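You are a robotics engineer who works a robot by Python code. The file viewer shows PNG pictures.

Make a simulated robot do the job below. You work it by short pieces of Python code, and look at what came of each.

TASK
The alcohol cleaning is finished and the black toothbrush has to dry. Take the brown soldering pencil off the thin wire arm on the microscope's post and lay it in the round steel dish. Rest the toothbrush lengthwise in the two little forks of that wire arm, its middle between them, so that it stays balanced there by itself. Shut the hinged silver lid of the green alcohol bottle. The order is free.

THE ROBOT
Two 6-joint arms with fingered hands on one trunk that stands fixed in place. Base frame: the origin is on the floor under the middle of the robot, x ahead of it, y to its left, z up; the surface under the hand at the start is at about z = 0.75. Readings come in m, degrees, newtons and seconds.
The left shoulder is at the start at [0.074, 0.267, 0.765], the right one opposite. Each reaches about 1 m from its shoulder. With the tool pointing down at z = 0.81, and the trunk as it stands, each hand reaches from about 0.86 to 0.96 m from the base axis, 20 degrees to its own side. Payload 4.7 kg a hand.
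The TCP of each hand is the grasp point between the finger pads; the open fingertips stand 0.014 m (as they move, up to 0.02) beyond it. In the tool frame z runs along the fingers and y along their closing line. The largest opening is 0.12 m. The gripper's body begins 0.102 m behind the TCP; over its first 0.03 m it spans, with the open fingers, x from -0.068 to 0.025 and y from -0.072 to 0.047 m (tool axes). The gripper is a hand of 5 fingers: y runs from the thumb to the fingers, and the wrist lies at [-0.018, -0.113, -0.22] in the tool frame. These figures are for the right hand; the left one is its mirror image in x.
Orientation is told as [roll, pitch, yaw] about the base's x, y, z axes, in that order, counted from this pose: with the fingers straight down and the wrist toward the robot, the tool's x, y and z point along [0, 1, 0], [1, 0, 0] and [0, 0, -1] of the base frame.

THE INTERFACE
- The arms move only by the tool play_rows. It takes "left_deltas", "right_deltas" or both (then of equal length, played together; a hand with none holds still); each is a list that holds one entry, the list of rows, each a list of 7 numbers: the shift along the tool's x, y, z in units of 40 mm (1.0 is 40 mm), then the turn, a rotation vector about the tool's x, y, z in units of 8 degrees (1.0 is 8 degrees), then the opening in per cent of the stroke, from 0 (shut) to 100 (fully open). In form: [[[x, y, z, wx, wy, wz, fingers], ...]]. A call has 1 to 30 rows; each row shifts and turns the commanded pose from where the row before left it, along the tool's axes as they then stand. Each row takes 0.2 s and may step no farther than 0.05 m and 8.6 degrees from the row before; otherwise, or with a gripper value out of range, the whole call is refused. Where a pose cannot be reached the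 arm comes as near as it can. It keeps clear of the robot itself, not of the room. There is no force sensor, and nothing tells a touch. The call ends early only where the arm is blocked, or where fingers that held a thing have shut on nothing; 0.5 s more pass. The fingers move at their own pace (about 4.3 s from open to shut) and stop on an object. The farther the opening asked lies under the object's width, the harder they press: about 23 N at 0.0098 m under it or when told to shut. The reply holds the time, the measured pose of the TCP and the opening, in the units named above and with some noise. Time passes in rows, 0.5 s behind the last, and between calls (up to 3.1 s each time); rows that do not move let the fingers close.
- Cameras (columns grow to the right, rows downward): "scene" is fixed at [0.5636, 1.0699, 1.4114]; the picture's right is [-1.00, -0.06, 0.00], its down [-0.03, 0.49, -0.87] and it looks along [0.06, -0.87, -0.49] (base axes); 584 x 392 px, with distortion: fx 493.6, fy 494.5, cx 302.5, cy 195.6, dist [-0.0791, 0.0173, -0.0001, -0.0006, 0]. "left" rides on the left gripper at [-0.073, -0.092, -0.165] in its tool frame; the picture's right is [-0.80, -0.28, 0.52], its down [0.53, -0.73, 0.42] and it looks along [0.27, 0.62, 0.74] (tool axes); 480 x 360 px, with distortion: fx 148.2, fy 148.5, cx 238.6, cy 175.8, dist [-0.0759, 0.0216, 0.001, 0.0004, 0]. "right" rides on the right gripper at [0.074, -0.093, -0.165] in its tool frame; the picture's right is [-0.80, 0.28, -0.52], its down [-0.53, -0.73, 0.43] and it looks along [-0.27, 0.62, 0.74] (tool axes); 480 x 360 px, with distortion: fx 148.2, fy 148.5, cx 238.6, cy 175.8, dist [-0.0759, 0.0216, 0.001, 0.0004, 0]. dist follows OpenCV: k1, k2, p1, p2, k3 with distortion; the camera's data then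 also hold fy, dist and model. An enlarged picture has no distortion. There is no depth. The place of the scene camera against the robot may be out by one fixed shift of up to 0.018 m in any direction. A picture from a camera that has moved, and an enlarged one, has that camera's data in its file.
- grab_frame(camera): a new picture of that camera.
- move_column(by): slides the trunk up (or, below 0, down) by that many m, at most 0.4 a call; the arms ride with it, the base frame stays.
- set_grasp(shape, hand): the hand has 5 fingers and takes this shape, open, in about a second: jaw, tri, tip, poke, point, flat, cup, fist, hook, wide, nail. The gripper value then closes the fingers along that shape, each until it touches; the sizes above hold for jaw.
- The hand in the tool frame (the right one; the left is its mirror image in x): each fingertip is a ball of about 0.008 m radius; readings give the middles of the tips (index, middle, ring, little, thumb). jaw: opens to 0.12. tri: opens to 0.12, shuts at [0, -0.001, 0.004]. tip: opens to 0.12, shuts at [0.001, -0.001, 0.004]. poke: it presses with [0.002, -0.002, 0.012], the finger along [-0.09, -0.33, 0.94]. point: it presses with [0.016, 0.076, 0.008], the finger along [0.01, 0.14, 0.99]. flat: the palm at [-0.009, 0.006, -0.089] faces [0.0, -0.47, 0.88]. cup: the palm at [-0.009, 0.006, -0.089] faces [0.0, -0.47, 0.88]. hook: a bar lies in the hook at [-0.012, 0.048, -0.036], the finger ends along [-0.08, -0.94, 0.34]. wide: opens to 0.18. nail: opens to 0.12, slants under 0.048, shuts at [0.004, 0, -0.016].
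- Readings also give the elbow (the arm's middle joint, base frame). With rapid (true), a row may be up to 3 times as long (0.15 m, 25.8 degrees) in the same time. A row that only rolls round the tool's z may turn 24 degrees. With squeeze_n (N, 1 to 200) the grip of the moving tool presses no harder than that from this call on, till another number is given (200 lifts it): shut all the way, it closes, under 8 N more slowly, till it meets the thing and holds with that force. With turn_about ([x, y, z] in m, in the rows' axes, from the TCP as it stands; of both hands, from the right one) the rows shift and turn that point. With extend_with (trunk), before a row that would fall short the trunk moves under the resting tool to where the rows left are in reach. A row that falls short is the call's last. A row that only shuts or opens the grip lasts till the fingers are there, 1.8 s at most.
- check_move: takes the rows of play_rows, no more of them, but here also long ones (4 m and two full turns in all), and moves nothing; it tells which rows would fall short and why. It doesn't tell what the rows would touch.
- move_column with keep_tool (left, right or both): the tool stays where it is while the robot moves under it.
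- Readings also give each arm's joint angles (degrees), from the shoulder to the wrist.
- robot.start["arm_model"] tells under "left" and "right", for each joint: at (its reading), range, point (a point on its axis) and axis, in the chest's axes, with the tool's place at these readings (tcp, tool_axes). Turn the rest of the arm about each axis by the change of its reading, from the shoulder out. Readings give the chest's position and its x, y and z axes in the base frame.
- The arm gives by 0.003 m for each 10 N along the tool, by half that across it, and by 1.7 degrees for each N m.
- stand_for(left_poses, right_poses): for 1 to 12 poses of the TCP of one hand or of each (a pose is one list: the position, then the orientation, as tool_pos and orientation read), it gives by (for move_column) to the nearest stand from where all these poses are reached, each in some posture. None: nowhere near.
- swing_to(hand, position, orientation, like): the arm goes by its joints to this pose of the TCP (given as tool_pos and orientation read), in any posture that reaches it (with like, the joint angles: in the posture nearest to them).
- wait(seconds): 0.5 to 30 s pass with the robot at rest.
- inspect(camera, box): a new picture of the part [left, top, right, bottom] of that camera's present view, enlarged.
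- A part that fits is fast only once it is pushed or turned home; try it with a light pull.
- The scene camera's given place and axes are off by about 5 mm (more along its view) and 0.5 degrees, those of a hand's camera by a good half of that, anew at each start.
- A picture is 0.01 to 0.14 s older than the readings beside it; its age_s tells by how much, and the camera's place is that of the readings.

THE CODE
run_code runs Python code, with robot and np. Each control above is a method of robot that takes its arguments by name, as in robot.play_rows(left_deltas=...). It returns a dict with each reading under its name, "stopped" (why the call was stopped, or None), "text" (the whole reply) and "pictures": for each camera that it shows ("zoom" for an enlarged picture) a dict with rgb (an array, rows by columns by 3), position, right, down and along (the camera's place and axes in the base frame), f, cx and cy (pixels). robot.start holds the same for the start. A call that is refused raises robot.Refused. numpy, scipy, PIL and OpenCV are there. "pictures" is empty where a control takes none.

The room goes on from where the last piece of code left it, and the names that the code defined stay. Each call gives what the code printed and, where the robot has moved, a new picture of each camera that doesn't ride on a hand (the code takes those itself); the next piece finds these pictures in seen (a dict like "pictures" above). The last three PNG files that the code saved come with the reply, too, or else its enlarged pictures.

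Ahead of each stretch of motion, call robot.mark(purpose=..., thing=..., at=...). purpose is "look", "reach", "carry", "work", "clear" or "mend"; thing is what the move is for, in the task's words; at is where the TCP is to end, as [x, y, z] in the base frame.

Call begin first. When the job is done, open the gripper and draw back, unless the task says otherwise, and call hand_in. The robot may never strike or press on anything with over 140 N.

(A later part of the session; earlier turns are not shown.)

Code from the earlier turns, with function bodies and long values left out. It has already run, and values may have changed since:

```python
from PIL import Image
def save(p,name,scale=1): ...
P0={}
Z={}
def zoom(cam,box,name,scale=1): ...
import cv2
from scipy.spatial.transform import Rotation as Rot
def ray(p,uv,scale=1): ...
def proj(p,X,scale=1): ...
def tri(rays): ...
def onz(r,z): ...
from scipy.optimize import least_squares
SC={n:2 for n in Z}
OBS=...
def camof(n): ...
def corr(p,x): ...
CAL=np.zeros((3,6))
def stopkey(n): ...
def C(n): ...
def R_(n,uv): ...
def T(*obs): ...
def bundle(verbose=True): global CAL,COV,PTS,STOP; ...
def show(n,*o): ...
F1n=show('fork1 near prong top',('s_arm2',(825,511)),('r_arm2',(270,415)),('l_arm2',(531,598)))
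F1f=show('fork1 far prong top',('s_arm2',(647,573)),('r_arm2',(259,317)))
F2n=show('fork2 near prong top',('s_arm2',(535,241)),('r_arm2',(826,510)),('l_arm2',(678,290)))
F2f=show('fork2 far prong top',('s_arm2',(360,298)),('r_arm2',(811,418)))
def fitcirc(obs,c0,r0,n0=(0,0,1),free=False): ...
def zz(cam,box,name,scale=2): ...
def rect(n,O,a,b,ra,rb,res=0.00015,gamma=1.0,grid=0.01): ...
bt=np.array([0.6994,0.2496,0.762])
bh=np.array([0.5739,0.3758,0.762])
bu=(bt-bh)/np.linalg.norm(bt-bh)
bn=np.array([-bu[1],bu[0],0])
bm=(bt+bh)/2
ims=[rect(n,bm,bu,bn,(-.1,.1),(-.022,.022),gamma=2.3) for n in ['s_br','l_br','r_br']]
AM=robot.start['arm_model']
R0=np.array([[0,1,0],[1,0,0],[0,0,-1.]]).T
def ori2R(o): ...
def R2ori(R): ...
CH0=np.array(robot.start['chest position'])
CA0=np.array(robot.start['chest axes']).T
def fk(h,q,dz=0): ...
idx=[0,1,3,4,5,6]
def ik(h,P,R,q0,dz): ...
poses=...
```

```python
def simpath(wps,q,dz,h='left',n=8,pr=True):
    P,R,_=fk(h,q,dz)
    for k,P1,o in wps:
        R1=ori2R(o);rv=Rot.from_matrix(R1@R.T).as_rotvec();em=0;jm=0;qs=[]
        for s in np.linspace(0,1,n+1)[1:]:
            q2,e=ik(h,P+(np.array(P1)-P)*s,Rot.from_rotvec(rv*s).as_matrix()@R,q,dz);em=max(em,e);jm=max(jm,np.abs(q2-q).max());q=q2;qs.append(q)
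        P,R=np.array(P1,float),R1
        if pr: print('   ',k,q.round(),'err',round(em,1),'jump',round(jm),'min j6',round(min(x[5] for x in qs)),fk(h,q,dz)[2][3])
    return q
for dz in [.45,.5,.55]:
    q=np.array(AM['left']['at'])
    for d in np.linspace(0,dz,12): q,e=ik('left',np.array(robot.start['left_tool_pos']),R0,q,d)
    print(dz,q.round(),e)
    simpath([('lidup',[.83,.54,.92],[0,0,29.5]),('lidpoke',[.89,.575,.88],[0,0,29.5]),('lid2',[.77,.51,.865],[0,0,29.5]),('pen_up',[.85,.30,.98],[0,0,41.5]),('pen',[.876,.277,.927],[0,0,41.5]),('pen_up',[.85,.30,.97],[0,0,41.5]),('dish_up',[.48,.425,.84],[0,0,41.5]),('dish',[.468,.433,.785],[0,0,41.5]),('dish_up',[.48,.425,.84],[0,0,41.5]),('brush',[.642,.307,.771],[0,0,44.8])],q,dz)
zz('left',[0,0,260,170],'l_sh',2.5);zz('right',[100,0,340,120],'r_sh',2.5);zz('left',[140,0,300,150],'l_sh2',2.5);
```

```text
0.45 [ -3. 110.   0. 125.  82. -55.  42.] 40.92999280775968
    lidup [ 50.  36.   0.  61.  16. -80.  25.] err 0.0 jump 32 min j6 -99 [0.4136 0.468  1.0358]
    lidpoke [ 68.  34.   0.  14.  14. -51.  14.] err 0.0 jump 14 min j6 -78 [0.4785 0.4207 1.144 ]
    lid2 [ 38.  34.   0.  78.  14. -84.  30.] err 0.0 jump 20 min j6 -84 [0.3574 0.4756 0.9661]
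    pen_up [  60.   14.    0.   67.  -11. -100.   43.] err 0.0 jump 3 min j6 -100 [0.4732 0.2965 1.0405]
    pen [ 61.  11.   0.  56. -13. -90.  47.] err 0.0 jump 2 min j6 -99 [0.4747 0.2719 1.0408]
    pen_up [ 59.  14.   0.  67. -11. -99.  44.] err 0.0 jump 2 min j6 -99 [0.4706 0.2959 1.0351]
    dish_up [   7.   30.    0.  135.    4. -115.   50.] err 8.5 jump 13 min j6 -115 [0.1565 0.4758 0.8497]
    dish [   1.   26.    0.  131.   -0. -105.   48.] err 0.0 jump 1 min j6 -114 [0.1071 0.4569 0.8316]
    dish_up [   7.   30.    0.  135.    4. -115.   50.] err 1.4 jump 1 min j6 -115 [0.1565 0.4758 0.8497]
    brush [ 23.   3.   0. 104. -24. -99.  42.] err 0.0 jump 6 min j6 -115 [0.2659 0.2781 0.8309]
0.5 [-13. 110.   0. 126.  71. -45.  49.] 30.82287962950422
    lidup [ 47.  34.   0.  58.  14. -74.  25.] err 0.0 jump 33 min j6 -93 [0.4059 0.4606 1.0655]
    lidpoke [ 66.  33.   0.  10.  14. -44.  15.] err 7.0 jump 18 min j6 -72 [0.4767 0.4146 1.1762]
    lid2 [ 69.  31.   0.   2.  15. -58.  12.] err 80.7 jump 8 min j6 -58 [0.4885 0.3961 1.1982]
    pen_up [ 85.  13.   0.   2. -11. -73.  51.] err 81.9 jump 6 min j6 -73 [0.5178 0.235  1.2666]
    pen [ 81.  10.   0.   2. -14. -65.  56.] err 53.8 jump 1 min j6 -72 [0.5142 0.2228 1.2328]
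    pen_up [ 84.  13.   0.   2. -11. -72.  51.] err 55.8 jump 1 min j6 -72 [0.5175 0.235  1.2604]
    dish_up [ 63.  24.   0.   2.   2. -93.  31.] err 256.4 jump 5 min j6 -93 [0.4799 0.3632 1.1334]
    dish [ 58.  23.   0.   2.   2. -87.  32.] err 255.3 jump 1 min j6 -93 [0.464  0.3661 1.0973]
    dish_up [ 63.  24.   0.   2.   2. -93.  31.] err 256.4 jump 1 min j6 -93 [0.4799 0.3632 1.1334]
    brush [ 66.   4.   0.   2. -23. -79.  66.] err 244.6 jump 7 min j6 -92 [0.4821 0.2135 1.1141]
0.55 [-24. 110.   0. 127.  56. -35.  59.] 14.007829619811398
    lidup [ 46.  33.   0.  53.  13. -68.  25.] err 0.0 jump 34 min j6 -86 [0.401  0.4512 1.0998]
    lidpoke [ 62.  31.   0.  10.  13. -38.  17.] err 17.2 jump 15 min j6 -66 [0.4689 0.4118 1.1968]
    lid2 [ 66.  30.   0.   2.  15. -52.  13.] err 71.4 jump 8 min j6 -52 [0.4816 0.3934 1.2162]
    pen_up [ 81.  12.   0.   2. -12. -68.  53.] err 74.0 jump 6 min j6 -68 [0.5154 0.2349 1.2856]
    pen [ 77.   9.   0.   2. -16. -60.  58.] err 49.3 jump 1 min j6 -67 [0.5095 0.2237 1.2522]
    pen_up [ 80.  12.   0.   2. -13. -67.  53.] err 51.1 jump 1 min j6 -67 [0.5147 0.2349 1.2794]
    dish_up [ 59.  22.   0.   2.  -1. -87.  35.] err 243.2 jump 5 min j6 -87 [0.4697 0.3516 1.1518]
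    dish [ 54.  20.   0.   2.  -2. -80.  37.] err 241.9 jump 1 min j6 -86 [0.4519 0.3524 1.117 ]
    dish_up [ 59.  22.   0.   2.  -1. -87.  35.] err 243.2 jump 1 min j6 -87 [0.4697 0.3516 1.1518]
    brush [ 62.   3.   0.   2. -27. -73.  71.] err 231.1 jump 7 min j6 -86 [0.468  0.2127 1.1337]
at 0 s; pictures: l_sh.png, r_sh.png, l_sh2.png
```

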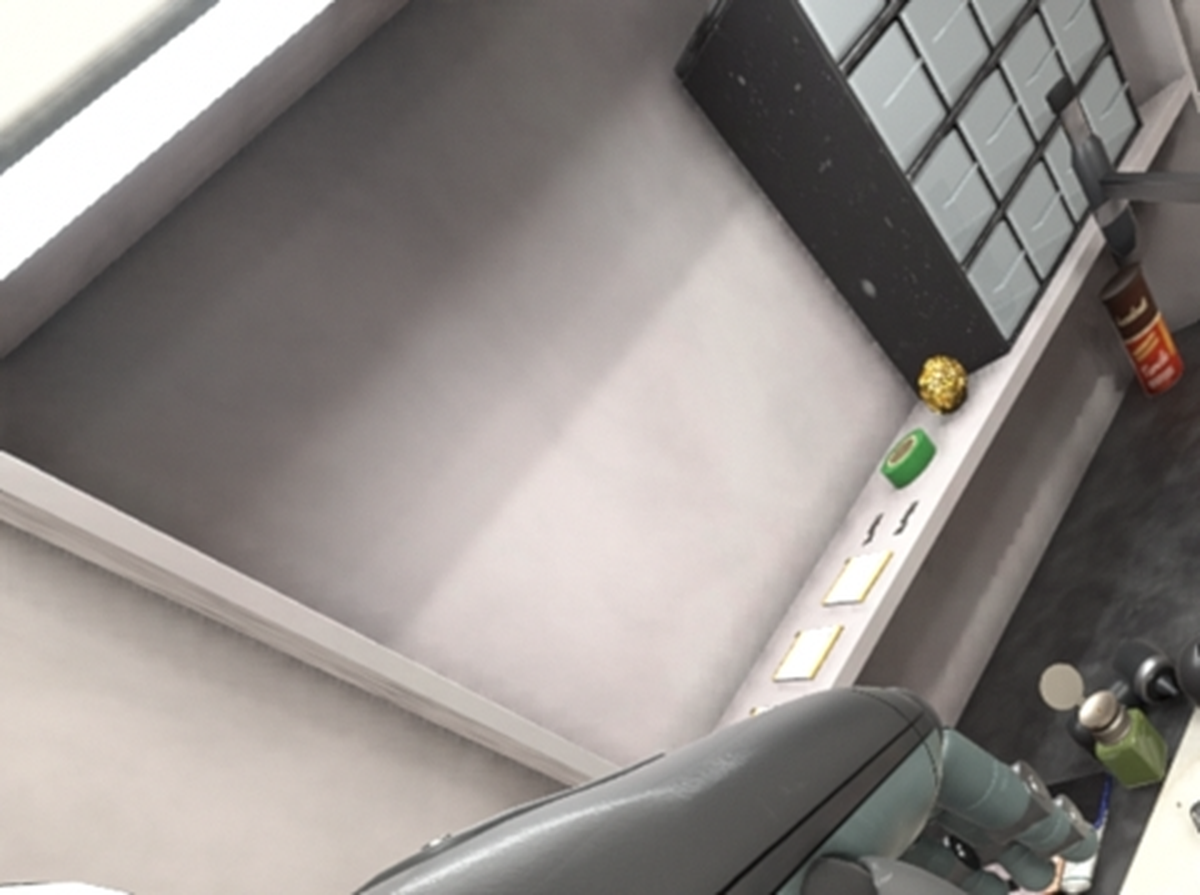

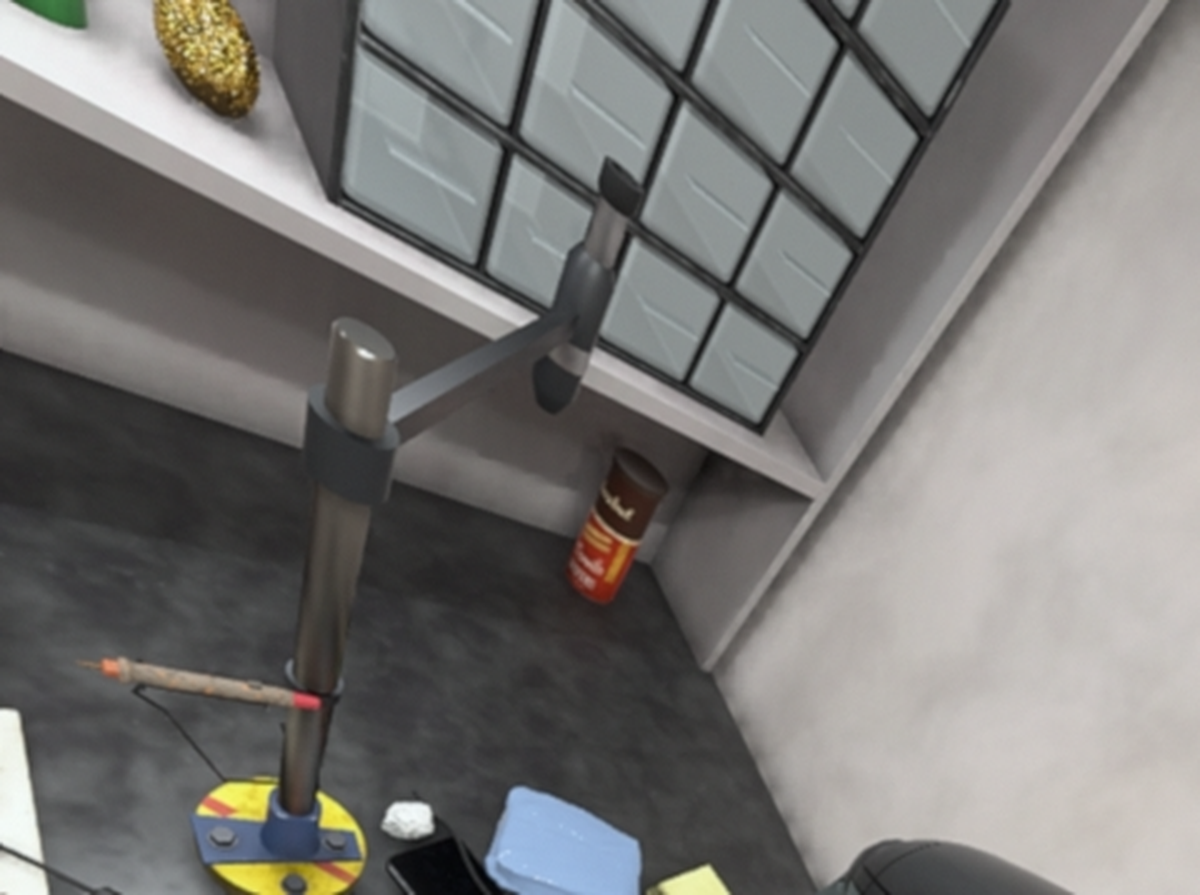

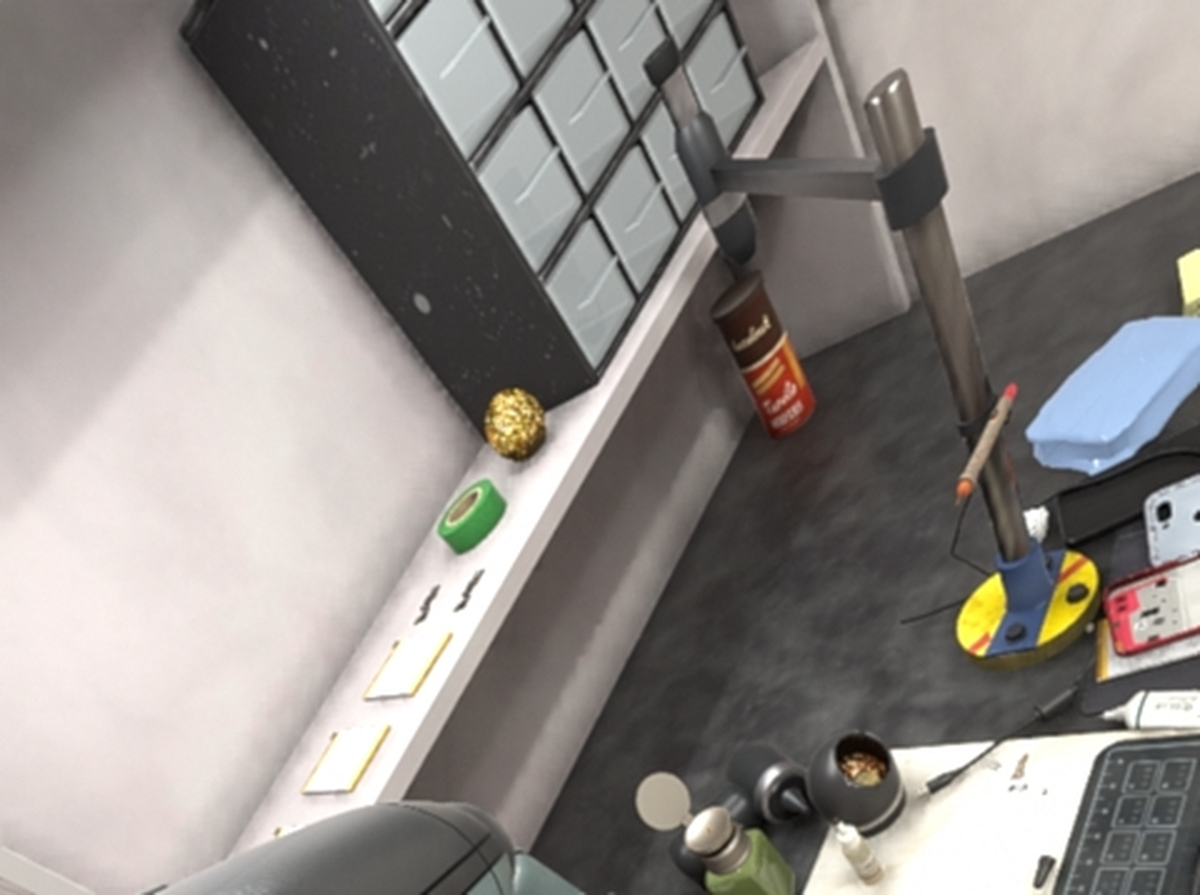

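```python
show('shelf corner',('r_sh',(822,482)),('l_sh2',(822,40)))
show('drawer corner',('r_sh',(335,203)),('l_sh2',(596,386)))
for uv in [(0,172),(210,0),(0,280),(335,0),(0,357),(405,0)]:
    o,d=R_('l_sh',uv);nn=np.array([.707,.707,0]);print(uv,'slope',d[2]/(d@nn),'n0',o@nn)
robot.mark(purpose='reach',thing='hinged silver lid of the green alcohol bottle',at=[0.83,0.55,0.88])
r=robot.set_grasp(shape='tip',hand='left');print(r['text']);LAST=r
zz('scene',[340,100,560,280],'s_h',2);zz('left',[150,120,330,290],'l_h',2.5);
```

```text
shelf corner [1.512  0.0832 1.0002] [3.3, 3.3]
drawer corner [1.2198 0.436  0.9989] [0.4, 0.4]
(0, 172) slope 0.2924102508731352 n0 0.5800264792416839
(210, 0) slope 0.29413604007180827 n0 0.5800264792416839
(0, 280) slope 0.2615991937857774 n0 0.5800264792416839
(335, 0) slope 0.260574845925015 n0 0.5800264792416839
(0, 357) slope 0.23918908233634883 n0 0.5800264792416839
(405, 0) slope 0.2391575618066971 n0 0.5800264792416839
time_s: 0.9
left_tool_pos: [0.4469, 0.5379, 1.0616]
left_orientation: [0.0, 0.0, 0.1]
left_gripper_width: 0.113
left_shape: tip
left_fingertips: [[0.0001, 0.0678, 0.0029], [0.0111, -0.0043, -0.0513], [0.0298, -0.0093, -0.0632], [0.0446, -0.0101, -0.067], [-0.0001, -0.0691, 0.0016]]
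left_joint angles: [12.0, 146.5, 0.0, 73.2, 147.6, -78.4, -5.9]
left_elbow: [0.0497, 0.5018, 1.1209]
right_tool_pos: [0.709, 0.0117, 1.0613]
right_orientation: [-0.1, 0.1, 0.0]
right_gripper_width: 0.1198
right_shape: jaw
right_fingertips: [[0.0066, 0.068, 0.0044], [-0.013, 0.0673, 0.0046], [-0.0329, 0.0694, 0.0], [-0.051, 0.0666, -0.0228], [0.0006, -0.0692, 0.0026]]
right_joint angles: [123.4, 9.8, 0.0, 31.3, 14.1, -113.9, 23.9]
right_elbow: [0.4222, -0.1264, 1.0275]
trunk travel left (down, up): [-0.241, 0.699]
chest position: [0.001, 0.0018, 0.7631]
chest axes: [[1.0, 0.0, -0.0033], [0.0, 1.0, -0.0022], [0.0033, 0.0022, 1.0]]
at 2 s; pictures: scene, s_h.png, l_h.png
```

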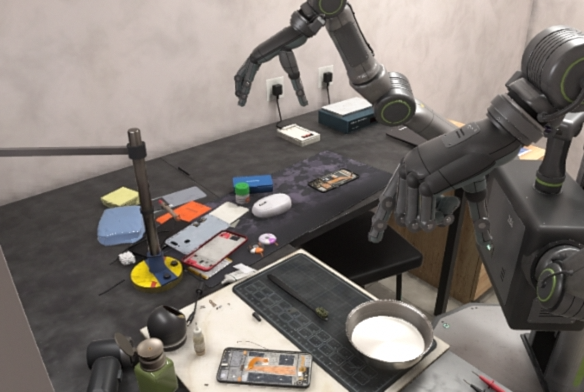

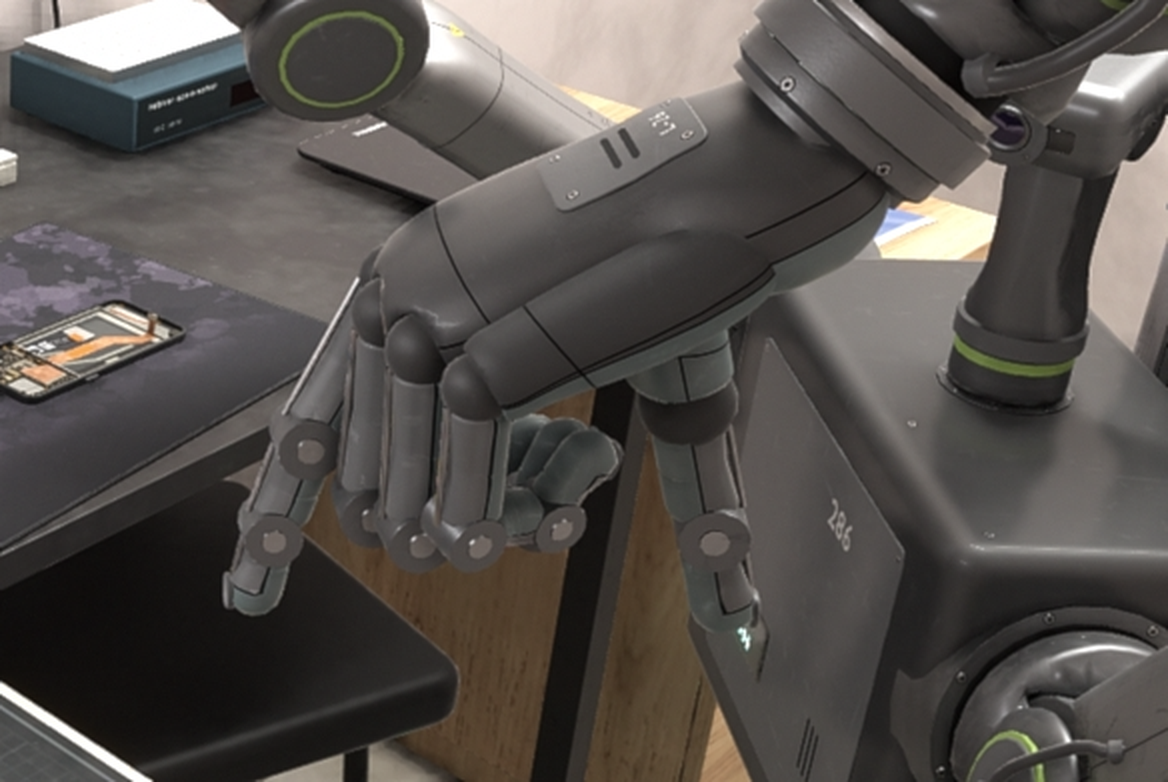

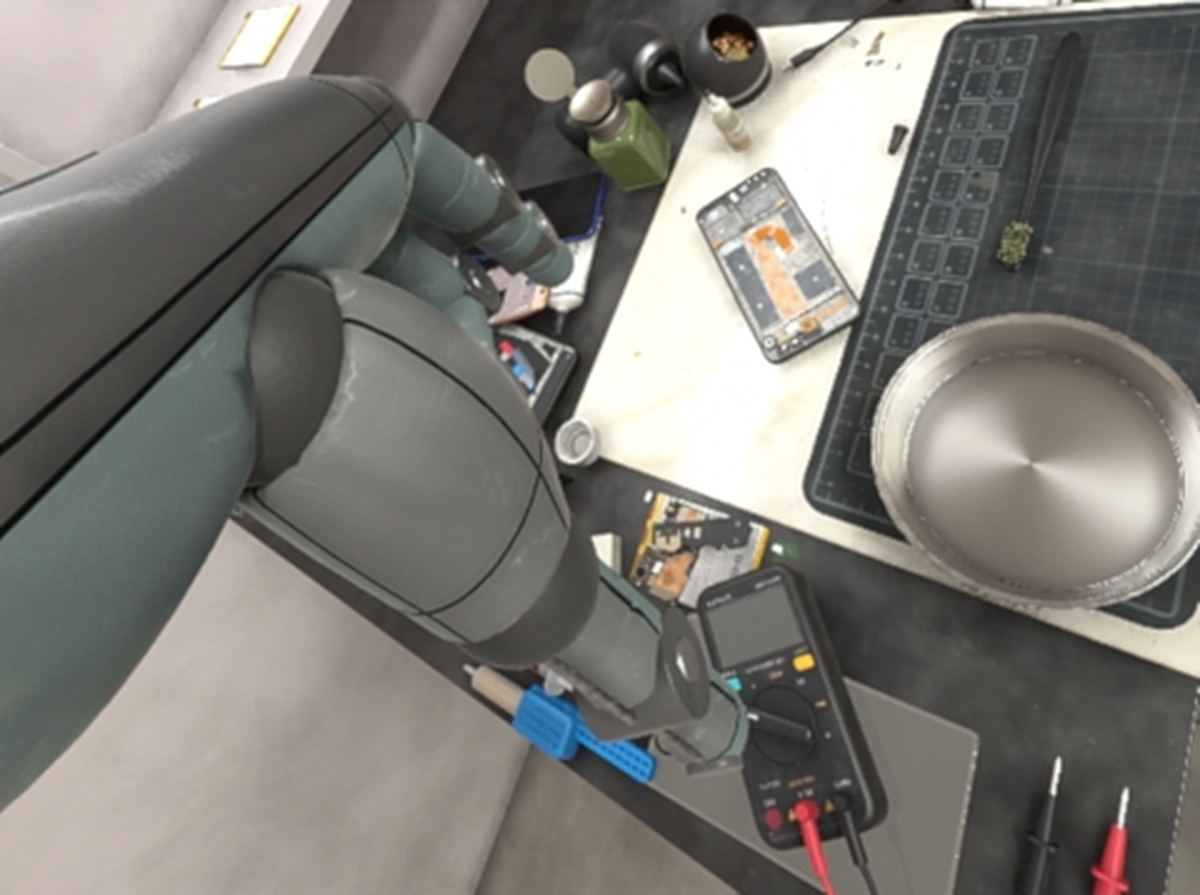

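```python
def toolpose(r,h='left'): return np.array(r[h+'_tool_pos']),ori2R(r[h+'_orientation'])
def overlay(n,balls=(),lines=(),gain=1.0,out=None):
    s=SC[n];im=np.clip(np.array(Z[n]['rgb'])*gain,0,255).astype(np.uint8);im=cv2.resize(im,None,fx=s,fy=s,interpolation=cv2.INTER_CUBIC);c=C(n)
    for X,rad in balls:
        d=np.array(X)-c['position'];d/=np.linalg.norm(d);a=np.cross(d,[0,0,1.]);a/=np.linalg.norm(a);b=np.cross(d,a)
        t=np.linspace(0,2*np.pi,24,endpoint=False);uv=proj(c,np.array(X)+rad*(np.cos(t)[:,None]*a+np.sin(t)[:,None]*b),s)
        for p in uv: cv2.circle(im,(int(round(p[0])),int(round(p[1]))),1,(255,0,0),-1)
    for L in lines:
        uv=proj(c,np.array(L),s);cv2.polylines(im,[np.round(uv).astype(np.int32)],False,(0,255,255),1)
    Image.fromarray(im).save((out or n)+'.png')
def tipsW(r):
    P,R=toolpose(r);return [P+R@np.array(t) for t in r['left_fingertips']]
P,R=toolpose(LAST)
for n in ['s_h','l_h']: overlay(n,[(t,.008) for t in tipsW(LAST)])
for nm,uv,x in [('mid pip',(365,519),.011),('ring pip',(418,545),.03+.009),('little pip',(480,545),.045+.009),('little dip',(560,528),.045+.009),('idx dip',(272,540),.008),('idx pip',(308,448),.003),('thumb ip',(714,540),.01)]:
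    o,d=R_('s_h',uv);o=R.T@(o-P);d=R.T@d;print(nm,o+d*(x-o[0])/d[0])
q0=np.array(LAST['left_joint angles'])
for Pt,o in [([.74,.52,1.0],[0,-10,29.5]),([.76,.52,1.0],[0,-15,29.5]),([.76,.52,1.02],[0,-15,29.5])]:
    q,e=ik('left',np.array(Pt),ori2R(o),[90,50,0,50,17,-98,19],0);print(Pt,o,q.round(),e)
    for s in np.linspace(0,1,7):
        p,r_,pts=fk('left',q0+(q-q0)*s);print('    ',p,R2ori(r_).round(),'elbow',pts[3])
    for d in np.linspace(0,.48,7):
        q,e=ik('left',np.array(Pt),ori2R(o),q,d);print('  ',round(d,2),q.round(),round(e,1),fk('left',q,d)[2][3])
```

```text
mid pip [ 0.011   0.0404 -0.0268]
ring pip [ 0.039   0.0302 -0.0363]
little pip [ 0.054   0.0173 -0.0462]
little dip [ 0.054  -0.0024 -0.0522]
idx dip [ 0.008   0.0656 -0.017 ]
idx pip [ 0.003   0.0571 -0.0449]
thumb ip [ 0.01   -0.0575 -0.0228]
[0.74, 0.52, 1.0] [0, -10, 29.5] [  94.   48.    0.   60.   11. -114.   13.] 2.96830390653488e-11
     [0.442  0.5355 1.0636] [-0. -0.  0.] elbow [0.0485 0.5022 1.1207]
     [0.4133 0.6592 1.0336] [ 0. -5.  6.] elbow [0.0356 0.5938 1.0381]
     [0.4348 0.7432 0.9766] [-1. -7. 12.] elbow [0.0774 0.6538 0.9485]
     [0.5034 0.7728 0.9241] [-3. -7. 18.] elbow [0.165  0.6716 0.8779]
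     [0.5985 0.7417 0.9035] [-4. -7. 22.] elbow [0.2763 0.6418 0.845 ]
     [0.6883 0.6535 0.9297] [-2. -7. 25.] elbow [0.3824 0.5656 0.8561]
     [0.74 0.52 1.  ] [ -0. -10.  29.] elbow [0.4552 0.4513 0.9039]
   0.0 [  94.   48.    0.   60.   11. -114.   13.] 0.0 [0.4552 0.4513 0.9039]
   0.08 [  81.   49.    0.   74.   18. -115.   20.] 2.6 [0.4522 0.4863 0.9051]
   0.16 [  70.   50.    0.   84.   22. -114.   26.] 0.0 [0.438  0.5105 0.9171]
   0.24 [  60.   49.    0.   91.   24. -110.   30.] 0.0 [0.4159 0.527  0.9348]
   0.32 [  51.   48.    0.   95.   23. -105.   33.] 0.0 [0.3902 0.5339 0.9568]
   0.4 [ 43.  45.   0.  97.  20. -99.  35.] 0.0 [0.363  0.5309 0.9828]
   0.48 [ 36.  41.   0.  96.  16. -91.  35.] 0.0 [0.3355 0.5191 1.0137]
[0.76, 0.52, 1.0] [0, -15, 29.5] [  92.   47.    0.   63.   10. -109.   14.] 5.706744261563553e-13
     [0.442  0.5355 1.0636] [-0. -0.  0.] elbow [0.0485 0.5022 1.1207]
     [0.4173 0.6593 1.0314] [ 0. -5.  6.] elbow [0.0367 0.5943 1.0376]
     [0.4427 0.7429 0.9738] [-1. -8. 12.] elbow [0.079  0.6544 0.9471]
     [0.5145 0.7723 0.9218] [-2. -9. 17.] elbow [0.1666 0.6721 0.8747]
     [0.6124 0.7414 0.902 ] [ -3. -10.  22.] elbow [0.278  0.642  0.8388]
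     [0.7051 0.6535 0.9288] [ -2. -11.  25.] elbow [0.3849 0.5654 0.8464]
     [0.76 0.52 1.  ] [ -0. -15.  30.] elbow [0.4596 0.4505 0.8905]
   0.0 [  92.   47.    0.   63.   10. -109.   14.] 0.0 [0.4596 0.4505 0.8905]
   0.08 [  80.   48.    0.   76.   16. -111.   20.] 0.0 [0.456  0.4821 0.8937]
   0.16 [  69.   49.    0.   85.   19. -109.   25.] 0.0 [0.4405 0.5056 0.9057]
   0.24 [  59.   48.    0.   91.   20. -105.   30.] 0.0 [0.4184 0.5201 0.9234]
   0.32 [  50.   46.    0.   95.   18. -100.   33.] 0.0 [0.3927 0.525  0.9455]
   0.4 [ 42.  43.   0.  96.  15. -94.  34.] 0.0 [0.3652 0.5204 0.9719]
   0.48 [ 35.  39.   0.  95.  11. -86.  35.] 0.0 [0.3375 0.5076 1.004 ]
[0.76, 0.52, 1.02] [0, -15, 29.5] [  95.   47.    0.   58.    9. -109.   12.] 4.190299451431825e-13
     [0.442  0.5355 1.0636] [-0. -0.  0.] elbow [0.0485 0.5022 1.1207]
     [0.4162 0.663  1.0369] [ 0. -6.  6.] elbow [0.0355 0.5947 1.037 ]
     [0.4414 0.7501 0.9818] [-1. -9. 13.] elbow [0.0789 0.6547 0.9467]
     [0.5147 0.7811 0.9308] [ -3. -11.  18.] elbow [0.1687 0.6713 0.8766]
     [0.6148 0.7491 0.9128] [ -4. -11.  23.] elbow [0.2818 0.6389 0.8458]
     [0.7081 0.6577 0.9434] [ -3. -11.  26.] elbow [0.3878 0.5593 0.8604]
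     [0.76 0.52 1.02] [ -0. -15.  30.] elbow [0.4578 0.4414 0.9116]
   0.0 [  95.   47.    0.   58.    9. -109.   12.] 0.0 [0.4578 0.4414 0.9116]
   0.08 [  83.   48.    0.   73.   14. -111.   18.] 0.0 [0.4582 0.475  0.912 ]
   0.16 [  71.   49.    0.   83.   18. -110.   24.] 0.0 [0.4452 0.5005 0.9221]
   0.24 [  61.   48.    0.   90.   20. -106.   29.] 0.0 [0.4244 0.5174 0.9385]
   0.32 [  52.   47.    0.   94.   19. -102.   32.] 0.0 [0.3994 0.5247 0.9596]
   0.4 [ 44.  44.   0.  96.  16. -96.  34.] 0.0 [0.3722 0.5224 0.9848]
   0.48 [ 37.  40.   0.  96.  12. -88.  35.] 0.0 [0.3444 0.5115 1.0153]
at 2 s; pictures: s_h.png, l_h.png
```

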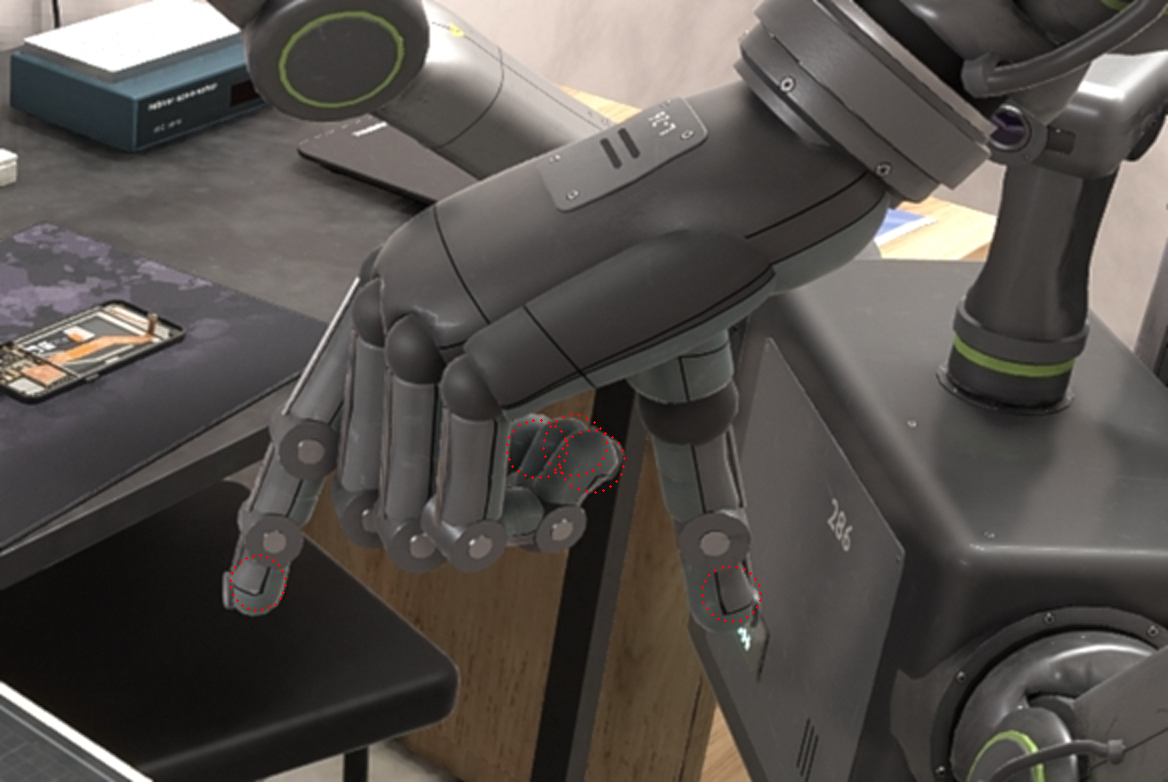

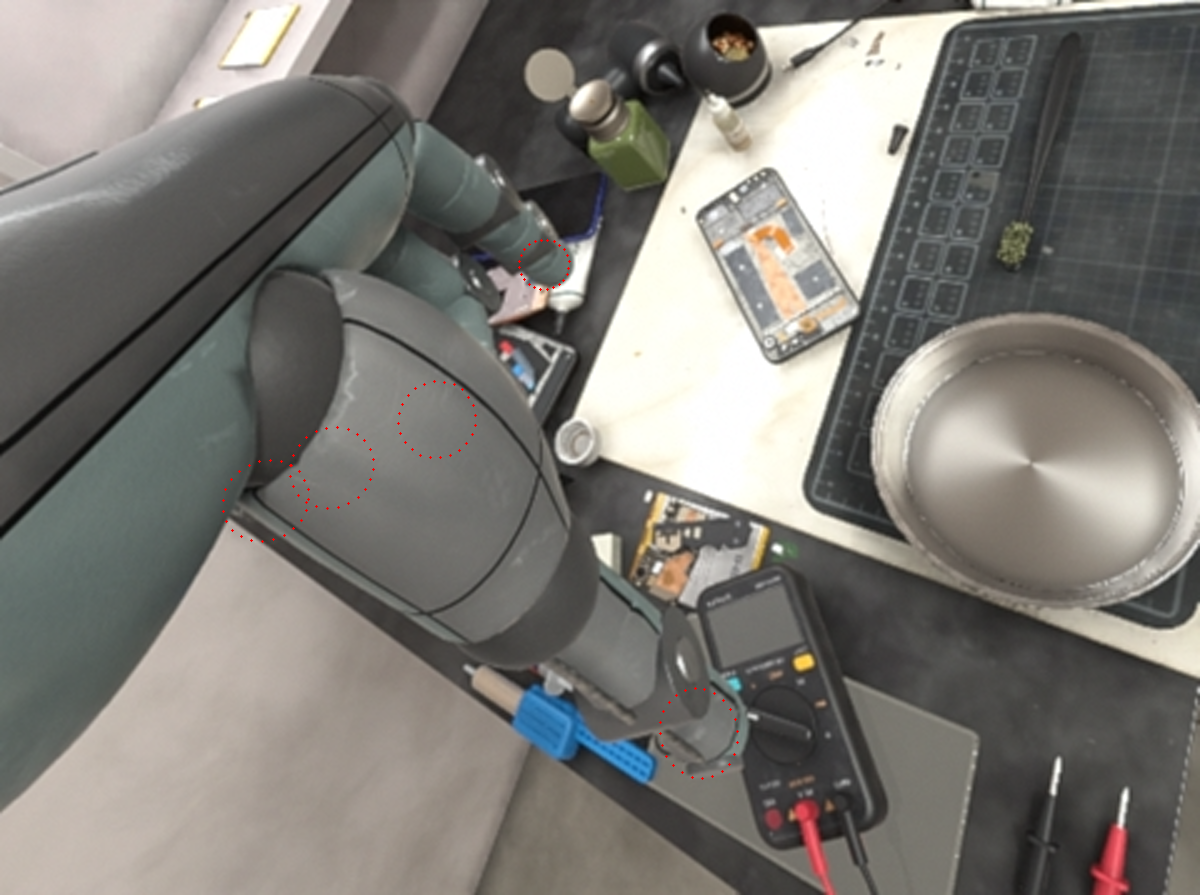

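```python
for dz in [.15,.2,.25,.3,.4]:
  for Pt,o in [([.78,.52,.98],[0,-5,29.5])]:
    q,e=ik('left',np.array(Pt),ori2R(o),[60,50,0,70,17,-98,19],dz);print(dz,Pt,o,q.round(),round(e,1))
    A=fk('left',q0,dz)[0];B=np.array(Pt);dirn=(B-A)/np.linalg.norm(B-A)
    ps=[fk('left',q0+(q-q0)*s,dz) for s in np.linspace(0,1,21)]
    print('   dev',max(np.linalg.norm(np.cross(p[0]-A,dirn)) for p in ps),'min z',min(p[0][2] for p in ps),'elbow min z',min(p[2][3][2] for p in ps),ps[10][0],ps[15][0])
def mkrows(P,R,wps,step=0.03,ang=6.0):
    # wps: list of (pos,R,opening%,[n rows]) ; straight pieces
    rows=[];g=None
    for w in wps:
        P1,R1,g1=np.array(w[0],float),w[1],w[2]
        rv=Rot.from_matrix(R.T@R1).as_rotvec()
        n=w[3] if len(w)>3 else max(1,int(np.ceil(max(np.linalg.norm(P1-P)/step,np.degrees(np.linalg.norm(rv))/ang))))
        d=(P1-P)/n
        for i in range(n):
            rows.append(list(R.T@d/.04)+list(np.degrees(rv/n)/8)+[g1]);R=R@Rot.from_rotvec(rv/n).as_matrix()
        P=P1
    return [[float(x) for x in r] for r in rows],P,R
rows,_,_=mkrows(P,R,[([.76,.52,1.02],ori2R([0,-15,29.5]),100)])
print(robot.check_move(left_deltas=[rows])['text'])
```

```text
0.15 [0.78, 0.52, 0.98] [0, -5, 29.5] [  75.   46.    0.   70.   18. -110.   21.] 0.0
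   dev 0.25762705602153174 min z 0.949003401682923 elbow min z 0.9201355300644161 [0.5179 0.7546 1.01  ] [0.6598 0.6909 0.9504]
0.2 [0.78, 0.52, 0.98] [0, -5, 29.5] [  69.   46.    0.   75.   20. -109.   24.] 0.0
   dev 0.2494213626853831 min z 0.9618269852602616 elbow min z 0.9352819844316761 [0.5201 0.7459 1.0385] [0.658  0.6842 0.9671]
0.25 [0.78, 0.52, 0.98] [0, -5, 29.5] [  63.   45.    0.   79.   20. -106.   26.] 0.0
   dev 0.2434263446778725 min z 0.9710809455782206 elbow min z 0.9470486345316407 [0.5231 0.7408 1.0671] [0.6574 0.6798 0.983 ]
0.3 [0.78, 0.52, 0.98] [0, -5, 29.5] [  57.   44.    0.   81.   20. -103.   28.] 0.0
   dev 0.2395439453537246 min z 0.9769701342123449 elbow min z 0.9605060736842324 [0.5269 0.7388 1.0956] [0.6578 0.6777 0.9983]
0.4 [0.78, 0.52, 0.98] [0, -5, 29.5] [ 48.  41.   0.  84.  18. -96.  30.] 0.0
   dev 0.23804518272076602 min z 0.9799999999999989 elbow min z 0.994366289940287 [0.5364 0.7433 1.1532] [0.6613 0.6796 1.0277]
left hand would fall short: row 1, 2, 3, 4, 5, 6, 7, 8, 9, 10, 11 (row 1: joint 2 at its end (1 is at the shoulder); short by 0.02 m and 2.0 degrees; another posture of the arm reaches the last pose; with extend_with the robot looks for a place from which the rows are in reach)
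left fingertips at the last pose, as now bent (base frame): [[0.817, 0.551, 1.036], [0.737, 0.519, 1.074], [0.722, 0.532, 1.083], [0.713, 0.542, 1.09], [0.701, 0.486, 1.001]]
at 5 s; pictures: scene
```

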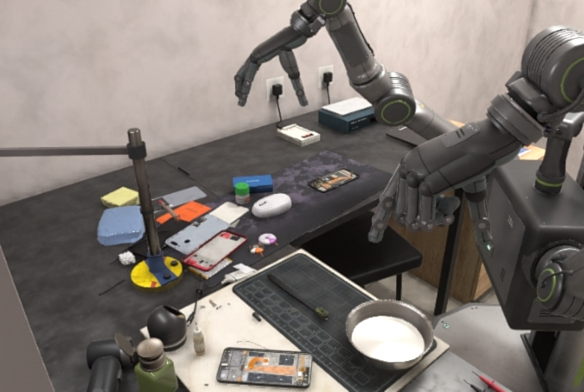

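```python
for dz in [.10,.12,.14,.16]:
  qa=q0.copy()
  for d in np.linspace(0,dz,8): qa,e=ik('left',fk('left',q0)[0],R0,qa,d)
  print(dz,qa.round(),e)
  for Pt,o in [([.78,.52,1.0],[0,-5,29.5])]:
    q,e=ik('left',np.array(Pt),ori2R(o),[60,50,0,70,17,-98,19],dz);print('  ',Pt,o,q.round(),round(e,1))
    A=fk('left',qa,dz)[0];B=np.array(Pt);dirn=(B-A)/np.linalg.norm(B-A)
    ps=[fk('left',qa+(q-qa)*s,dz) for s in np.linspace(0,1,21)]
    print('   dev',max(np.linalg.norm(np.cross(p[0]-A,dirn)) for p in ps),'min z',min(p[0][2] for p in ps),'elbow min z',min(p[2][3][2] for p in ps),ps[10][0],ps[15][0])
```

```text
0.1 [ 25. 132.   0.  94. 128. -75.  11.] 2.509659579302588e-13
   [0.78, 0.52, 1.0] [0, -5, 29.5] [  85.   46.    0.   60.   14. -110.   16.] 0.0
   dev 0.18544860300187585 min z 0.9812275472375667 elbow min z 0.9135852785974162 [0.5837 0.7122 1.0102] [0.6969 0.6635 0.9819]
0.12 [ 28. 127.   0.  97. 122. -76.  15.] 9.074522010619598e-13
   [0.78, 0.52, 1.0] [0, -5, 29.5] [  82.   46.    0.   63.   15. -110.   18.] 0.0
   dev 0.1618288626961499 min z 0.9913356825586477 elbow min z 0.9235210011413695 [0.5967 0.6897 1.0219] [0.7015 0.6472 0.994 ]
0.14 [ 34. 121.   0. 101. 116. -81.  19.] 7.392471894342343e-13
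   [0.78, 0.52, 1.0] [0, -5, 29.5] [  79.   46.    0.   66.   17. -110.   19.] 0.0
   dev 0.13456937030844193 min z 0.9988602017389736 elbow min z 0.9333092624828885 [0.6109 0.6625 1.0338] [0.707  0.6271 1.0065]
0.16 [ 43. 110.   0. 104. 107. -91.  25.] 2.8712318199029205
   [0.78, 0.52, 1.0] [0, -5, 29.5] [  76.   46.    0.   69.   18. -110.   20.] 0.0
   dev 0.09795096577418069 min z 0.9999999999999997 elbow min z 0.9436899422775956 [0.6268 0.6235 1.0469] [0.7135 0.5978 1.0202]
at 5 s; pictures: none, as the robot has not moved
```

```python
def brief(r):
    global LAST
    LAST=r
    print('t',r['time_s'],'stopped',r['stopped'],'pos',r['left_tool_pos'],'ori',r['left_orientation'],'w',r['left_gripper_width'],'\n  tips',r['left_fingertips'][0],r['left_fingertips'][4],'q',r['left_joint angles'],'elbow',r['left_elbow'],'chest',r['chest position'])
robot.mark(purpose='reach',thing='hinged silver lid of the green alcohol bottle',at=[0.78,0.52,1.0])
r=robot.move_column(by=0.14,keep_tool='left');brief(r)
if r['stopped'] is None and r['chest position'][2]>0.87:
    r=robot.swing_to(hand='left',position=[.78,.52,1.0],orientation=[0,-5,29.5],like=[79,46,0,66,17,-110,19]);brief(r)
else: print(r['text'])
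```

```text
t 7.9 stopped None pos [0.4473, 0.538, 1.0613] ori [0.0, 0.0, 0.0] w 0.113 
  tips [0.0001, 0.0678, 0.0029] [-0.0001, -0.0691, 0.0016] q [33.8, 120.5, 0.0, 101.0, 115.7, -80.6, 19.5] elbow [0.0539, 0.631, 1.1299] chest [0.0031, 0.0024, 0.905]
Traceback (most recent call last):
  File "code17", line 9, in <module>
    r=robot.swing_to(hand='left',position=[.78,.52,1.0],orientation=[0,-5,29.5],like=[79,46,0,66,17,-110,19]);brief(r)
Refused: it found no way there; nothing moved
at 9 s; pictures: scene
```

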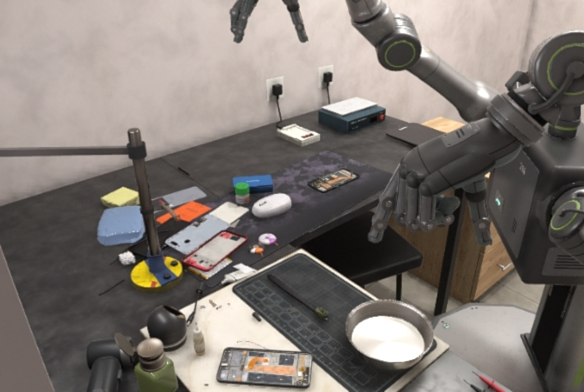

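```python
P,R=toolpose(LAST);qa=np.array(LAST['left_joint angles']);dz=LAST['chest position'][2]-CH0[2]
for Pt,o in [([.78,.52,1.0],[0,-5,29.5]),([.79,.53,1.02],[0,-15,29.5]),([.80,.54,1.03],[0,-25,29.5])]:
    print(robot.stand_for(left_poses=[Pt+o])['text'])
    q,e=ik('left',np.array(Pt),ori2R(o),[60,50,0,70,17,-98,19],dz);print(q.round(),e)
    off=P-fk('left',qa,dz)[0]
    wps=[]
    for s in np.linspace(0,1,17)[1:]:
        p,r_,_=fk('left',qa+(q-qa)*s,dz);wps.append((p+off,r_,100,1))
    rows,_,_=mkrows(P,R,wps)
    print(robot.check_move(left_deltas=[rows])['text'])
```

```text
by: 0.3
[  79.   46.    0.   66.   17. -110.   19.] 4.188058707730818e-13
every row is in reach
left fingertips at the last pose, as now bent (base frame): [[0.843, 0.555, 1.0], [0.77, 0.527, 1.052], [0.757, 0.541, 1.062], [0.748, 0.551, 1.069], [0.724, 0.488, 0.988]]
by: 0.2
[  76.   47.    0.   73.   15. -105.   20.] 3.94472606982276e-13
every row is in reach
left fingertips at the last pose, as now bent (base frame): [[0.851, 0.564, 1.031], [0.772, 0.532, 1.07], [0.757, 0.545, 1.078], [0.747, 0.555, 1.086], [0.736, 0.499, 0.997]]
by: 0.1
[ 72.  48.   0.  79.  13. -98.  22.] 2.6420859173586967e-12
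every row is in reach
left fingertips at the last pose, as now bent (base frame): [[0.858, 0.572, 1.053], [0.774, 0.537, 1.076], [0.758, 0.55, 1.083], [0.747, 0.559, 1.09], [0.75, 0.511, 0.996]]
at 12 s; pictures: scene
```

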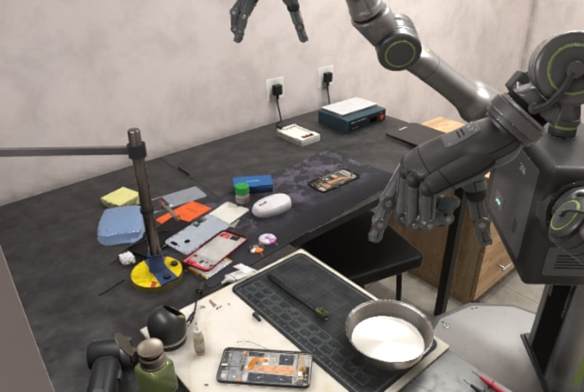

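```python
Pt,o=[.80,.53,1.0],[0,-10,29.5]
q,e=ik('left',np.array(Pt),ori2R(o),[60,50,0,70,17,-98,19],dz)
off=P-fk('left',qa,dz)[0]
wps=[]
for s in np.linspace(0,1,19)[1:]:
    p,r_,pts=fk('left',qa+(q-qa)*s,dz);wps.append((p+off,r_,100,1))
print(q.round(),pts[3])
rows,CP,CR=mkrows(P,R,wps)
t=robot.check_move(left_deltas=[rows])['text'];print(t)
if t.startswith('every row'):
    robot.mark(purpose='reach',thing='hinged silver lid of the green alcohol bottle',at=[float(x) for x in CP])
    r=robot.play_rows(left_deltas=[rows]);brief(r)
    if r['stopped'] is None and r['left_joint angles'][1]<70:
        r=robot.move_column(by=0.34,keep_tool='left');brief(r)
    print(r['text'])
```

```text
[  78.   46.    0.   67.   15. -105.   19.] [0.4629 0.4723 0.9361]
every row is in reach
left fingertips at the last pose, as now bent (base frame): [[0.862, 0.565, 1.006], [0.786, 0.534, 1.051], [0.772, 0.548, 1.06], [0.762, 0.558, 1.068], [0.745, 0.498, 0.983]]
t 19.6 stopped None pos [0.8051, 0.5315, 0.9988] ori [0.1, -10.0, 29.4] w 0.113 
  tips [0.0001, 0.0678, 0.0029] [-0.0001, -0.0691, 0.0016] q [77.7, 46.1, 0.0, 67.3, 15.1, -105.1, 19.1] elbow [0.4624, 0.4734, 0.9374] chest [0.0044, 0.0011, 0.9032]
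t 25.7 stopped None pos [0.8044, 0.5305, 0.9973] ori [0.1, -9.9, 29.4] w 0.113 
  tips [0.0001, 0.0678, 0.0029] [-0.0001, -0.0691, 0.0016] q [42.2, 38.5, 0.0, 82.8, 12.9, -84.9, 30.9] elbow [0.3746, 0.4921, 1.0366] chest [0.0062, 0.0017, 1.2442]
time_s: 25.7
left_tool_pos: [0.8044, 0.5305, 0.9973]
left_orientation: [0.1, -9.9, 29.4]
left_gripper_width: 0.113
left_shape: tip
left_fingertips: [[0.0001, 0.0678, 0.0029], [0.0114, -0.004, -0.0562], [0.0297, -0.0074, -0.0661], [0.0432, -0.0102, -0.0738], [-0.0001, -0.0691, 0.0016]]
left_joint angles: [42.2, 38.5, 0.0, 82.8, 12.9, -84.9, 30.9]
left_elbow: [0.3746, 0.4921, 1.0366]
right_tool_pos: [0.7099, 0.0128, 1.5422]
right_orientation: [-0.1, 0.2, 0.0]
right_gripper_width: 0.1198
right_shape: jaw
right_fingertips: [[0.0066, 0.068, 0.0044], [-0.013, 0.0673, 0.0046], [-0.0329, 0.0694, 0.0], [-0.051, 0.0666, -0.0228], [0.0006, -0.0692, 0.0026]]
right_joint angles: [123.2, 9.8, 0.0, 32.2, 14.2, -114.6, 24.1]
right_elbow: [0.4239, -0.1282, 1.5066]
trunk travel left (down, up): [-0.721, 0.219]
chest position: [0.0062, 0.0017, 1.2442]
chest axes: [[1.0, 0.0, -0.005], [0.0, 1.0, -0.0021], [0.005, 0.0021, 1.0]]
at 26 s; pictures: scene
```

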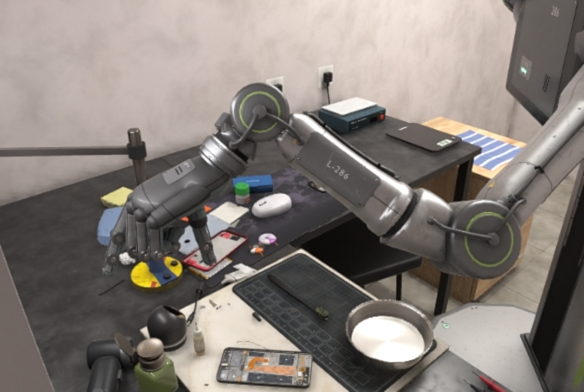

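```python
def zat(cam,X,name,half=(32,24),scale=None):
    p=robot.grab_frame(camera=cam)['pictures'][cam]
    uv=proj(corr(p,CAL[camof(name)]),X)
    H,W=np.array(p['rgb']).shape[:2]
    box=[max(0,uv[0]-half[0]),max(0,uv[1]-half[1]),min(W,uv[0]+half[0]),min(H,uv[1]+half[1])]
    zz(cam,box,name,scale or (2 if cam=='scene' else 2.5))
    h,w=np.array(Z[name]['rgb']).shape[:2]
    vis={}
    for k,x in PTS.items():
        u=proj(C(name),x,SC[name])
        if 0<u[0]<w*SC[name] and 0<u[1]<h*SC[name]: vis[k]=tuple(int(round(a)) for a in u)
    print(name,'f',Z[name]['f'],vis)
zat('left',[.845,.55,.855],'l1_bo',(40,30))
zat('left',[.875,.278,.924],'l1_pen',(36,27))
zat('left',[.68,.33,.76],'l1_mat',(45,34))
```

```text
l1_bo f 854.2 {'nozzle': (628, 506)}
Traceback (most recent call last):
  File "code20", line 15, in <module>
    zat('left',[.875,.278,.924],'l1_pen',(36,27))
    ~~~^^^^^^^^^^^^^^^^^^^^^^^^^^^^^^^^^^^^^^^^^^
  File "code20", line 7, in zat
    zz(cam,box,name,scale or (2 if cam=='scene' else 2.5))
    ~~^^^^^^^^^^^^^^^^^^^^^^^^^^^^^^^^^^^^^^^^^^^^^^^^^^^^
  File "code10", line 3, in zz
    r=robot.inspect(camera=cam,box=[int(round(b)) for b in box]);p=r['pictures']['zoom'];Z[name]=p;SC[name]=scale;save(p,name+'.png',scale);return p
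Refused: 533 is not a number from 0 to 480
at 29 s; pictures: l1_bo.png
```

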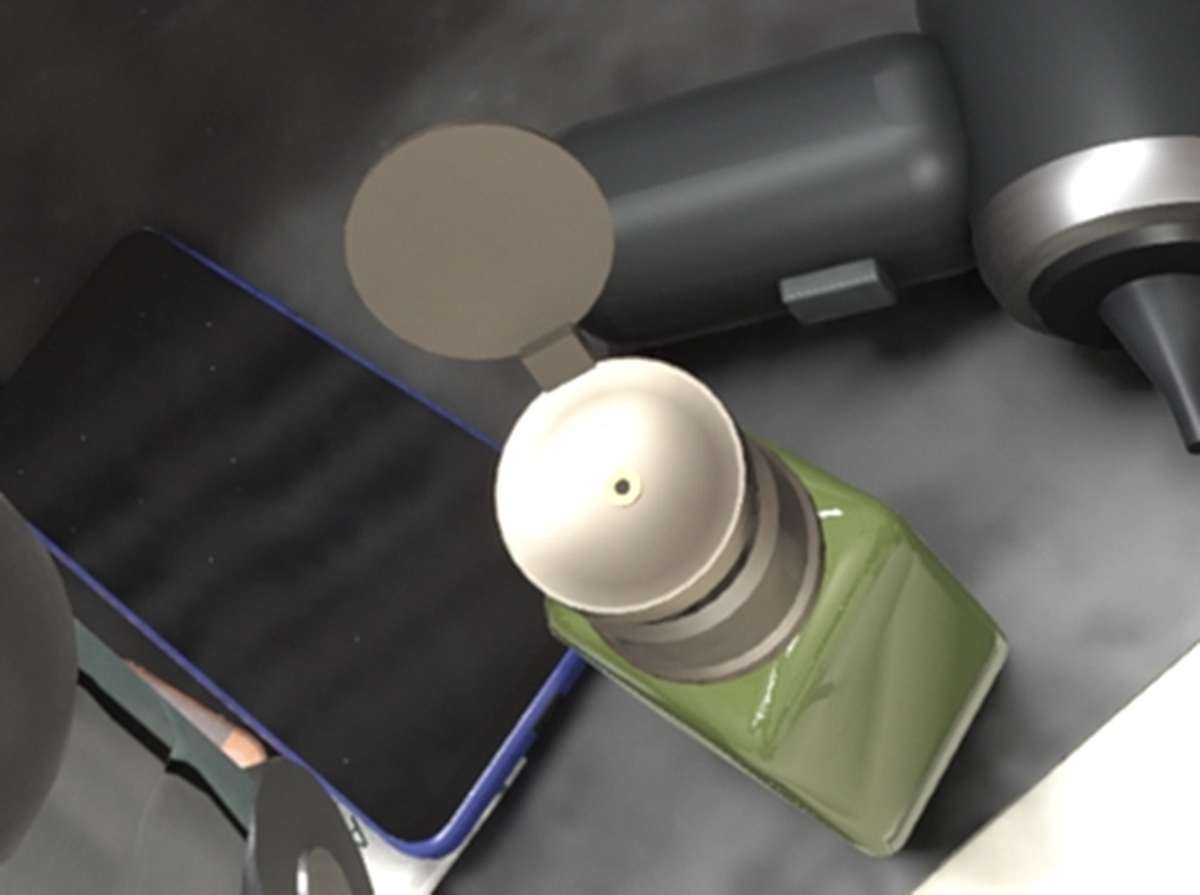

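```python
OBS['nozzle'].append(('l1_bo',(622,487)))
zat('left',PTS['flux'],'l1_fl',(40,30))
p=robot.grab_frame(camera='left')['pictures']['left'];save(p,'l1.png',2.5)
zat('scene',(tipsW(LAST)[0]+tipsW(LAST)[4])/2,'s1_h',(75,50))
overlay('s1_h',[(t,.008) for t in tipsW(LAST)])
ST1=LAST
```

```text
l1_fl f 804.9 {'flux': (580, 436)}
s1_h f 1872.2 {'tip': (749, 70), 'ofront': (732, 55), 'tri': (1155, 113), 'paper2': (1145, 409), 'hole': (794, 219)}
at 33 s; pictures: l1_fl.png, l1.png, s1_h.png
```

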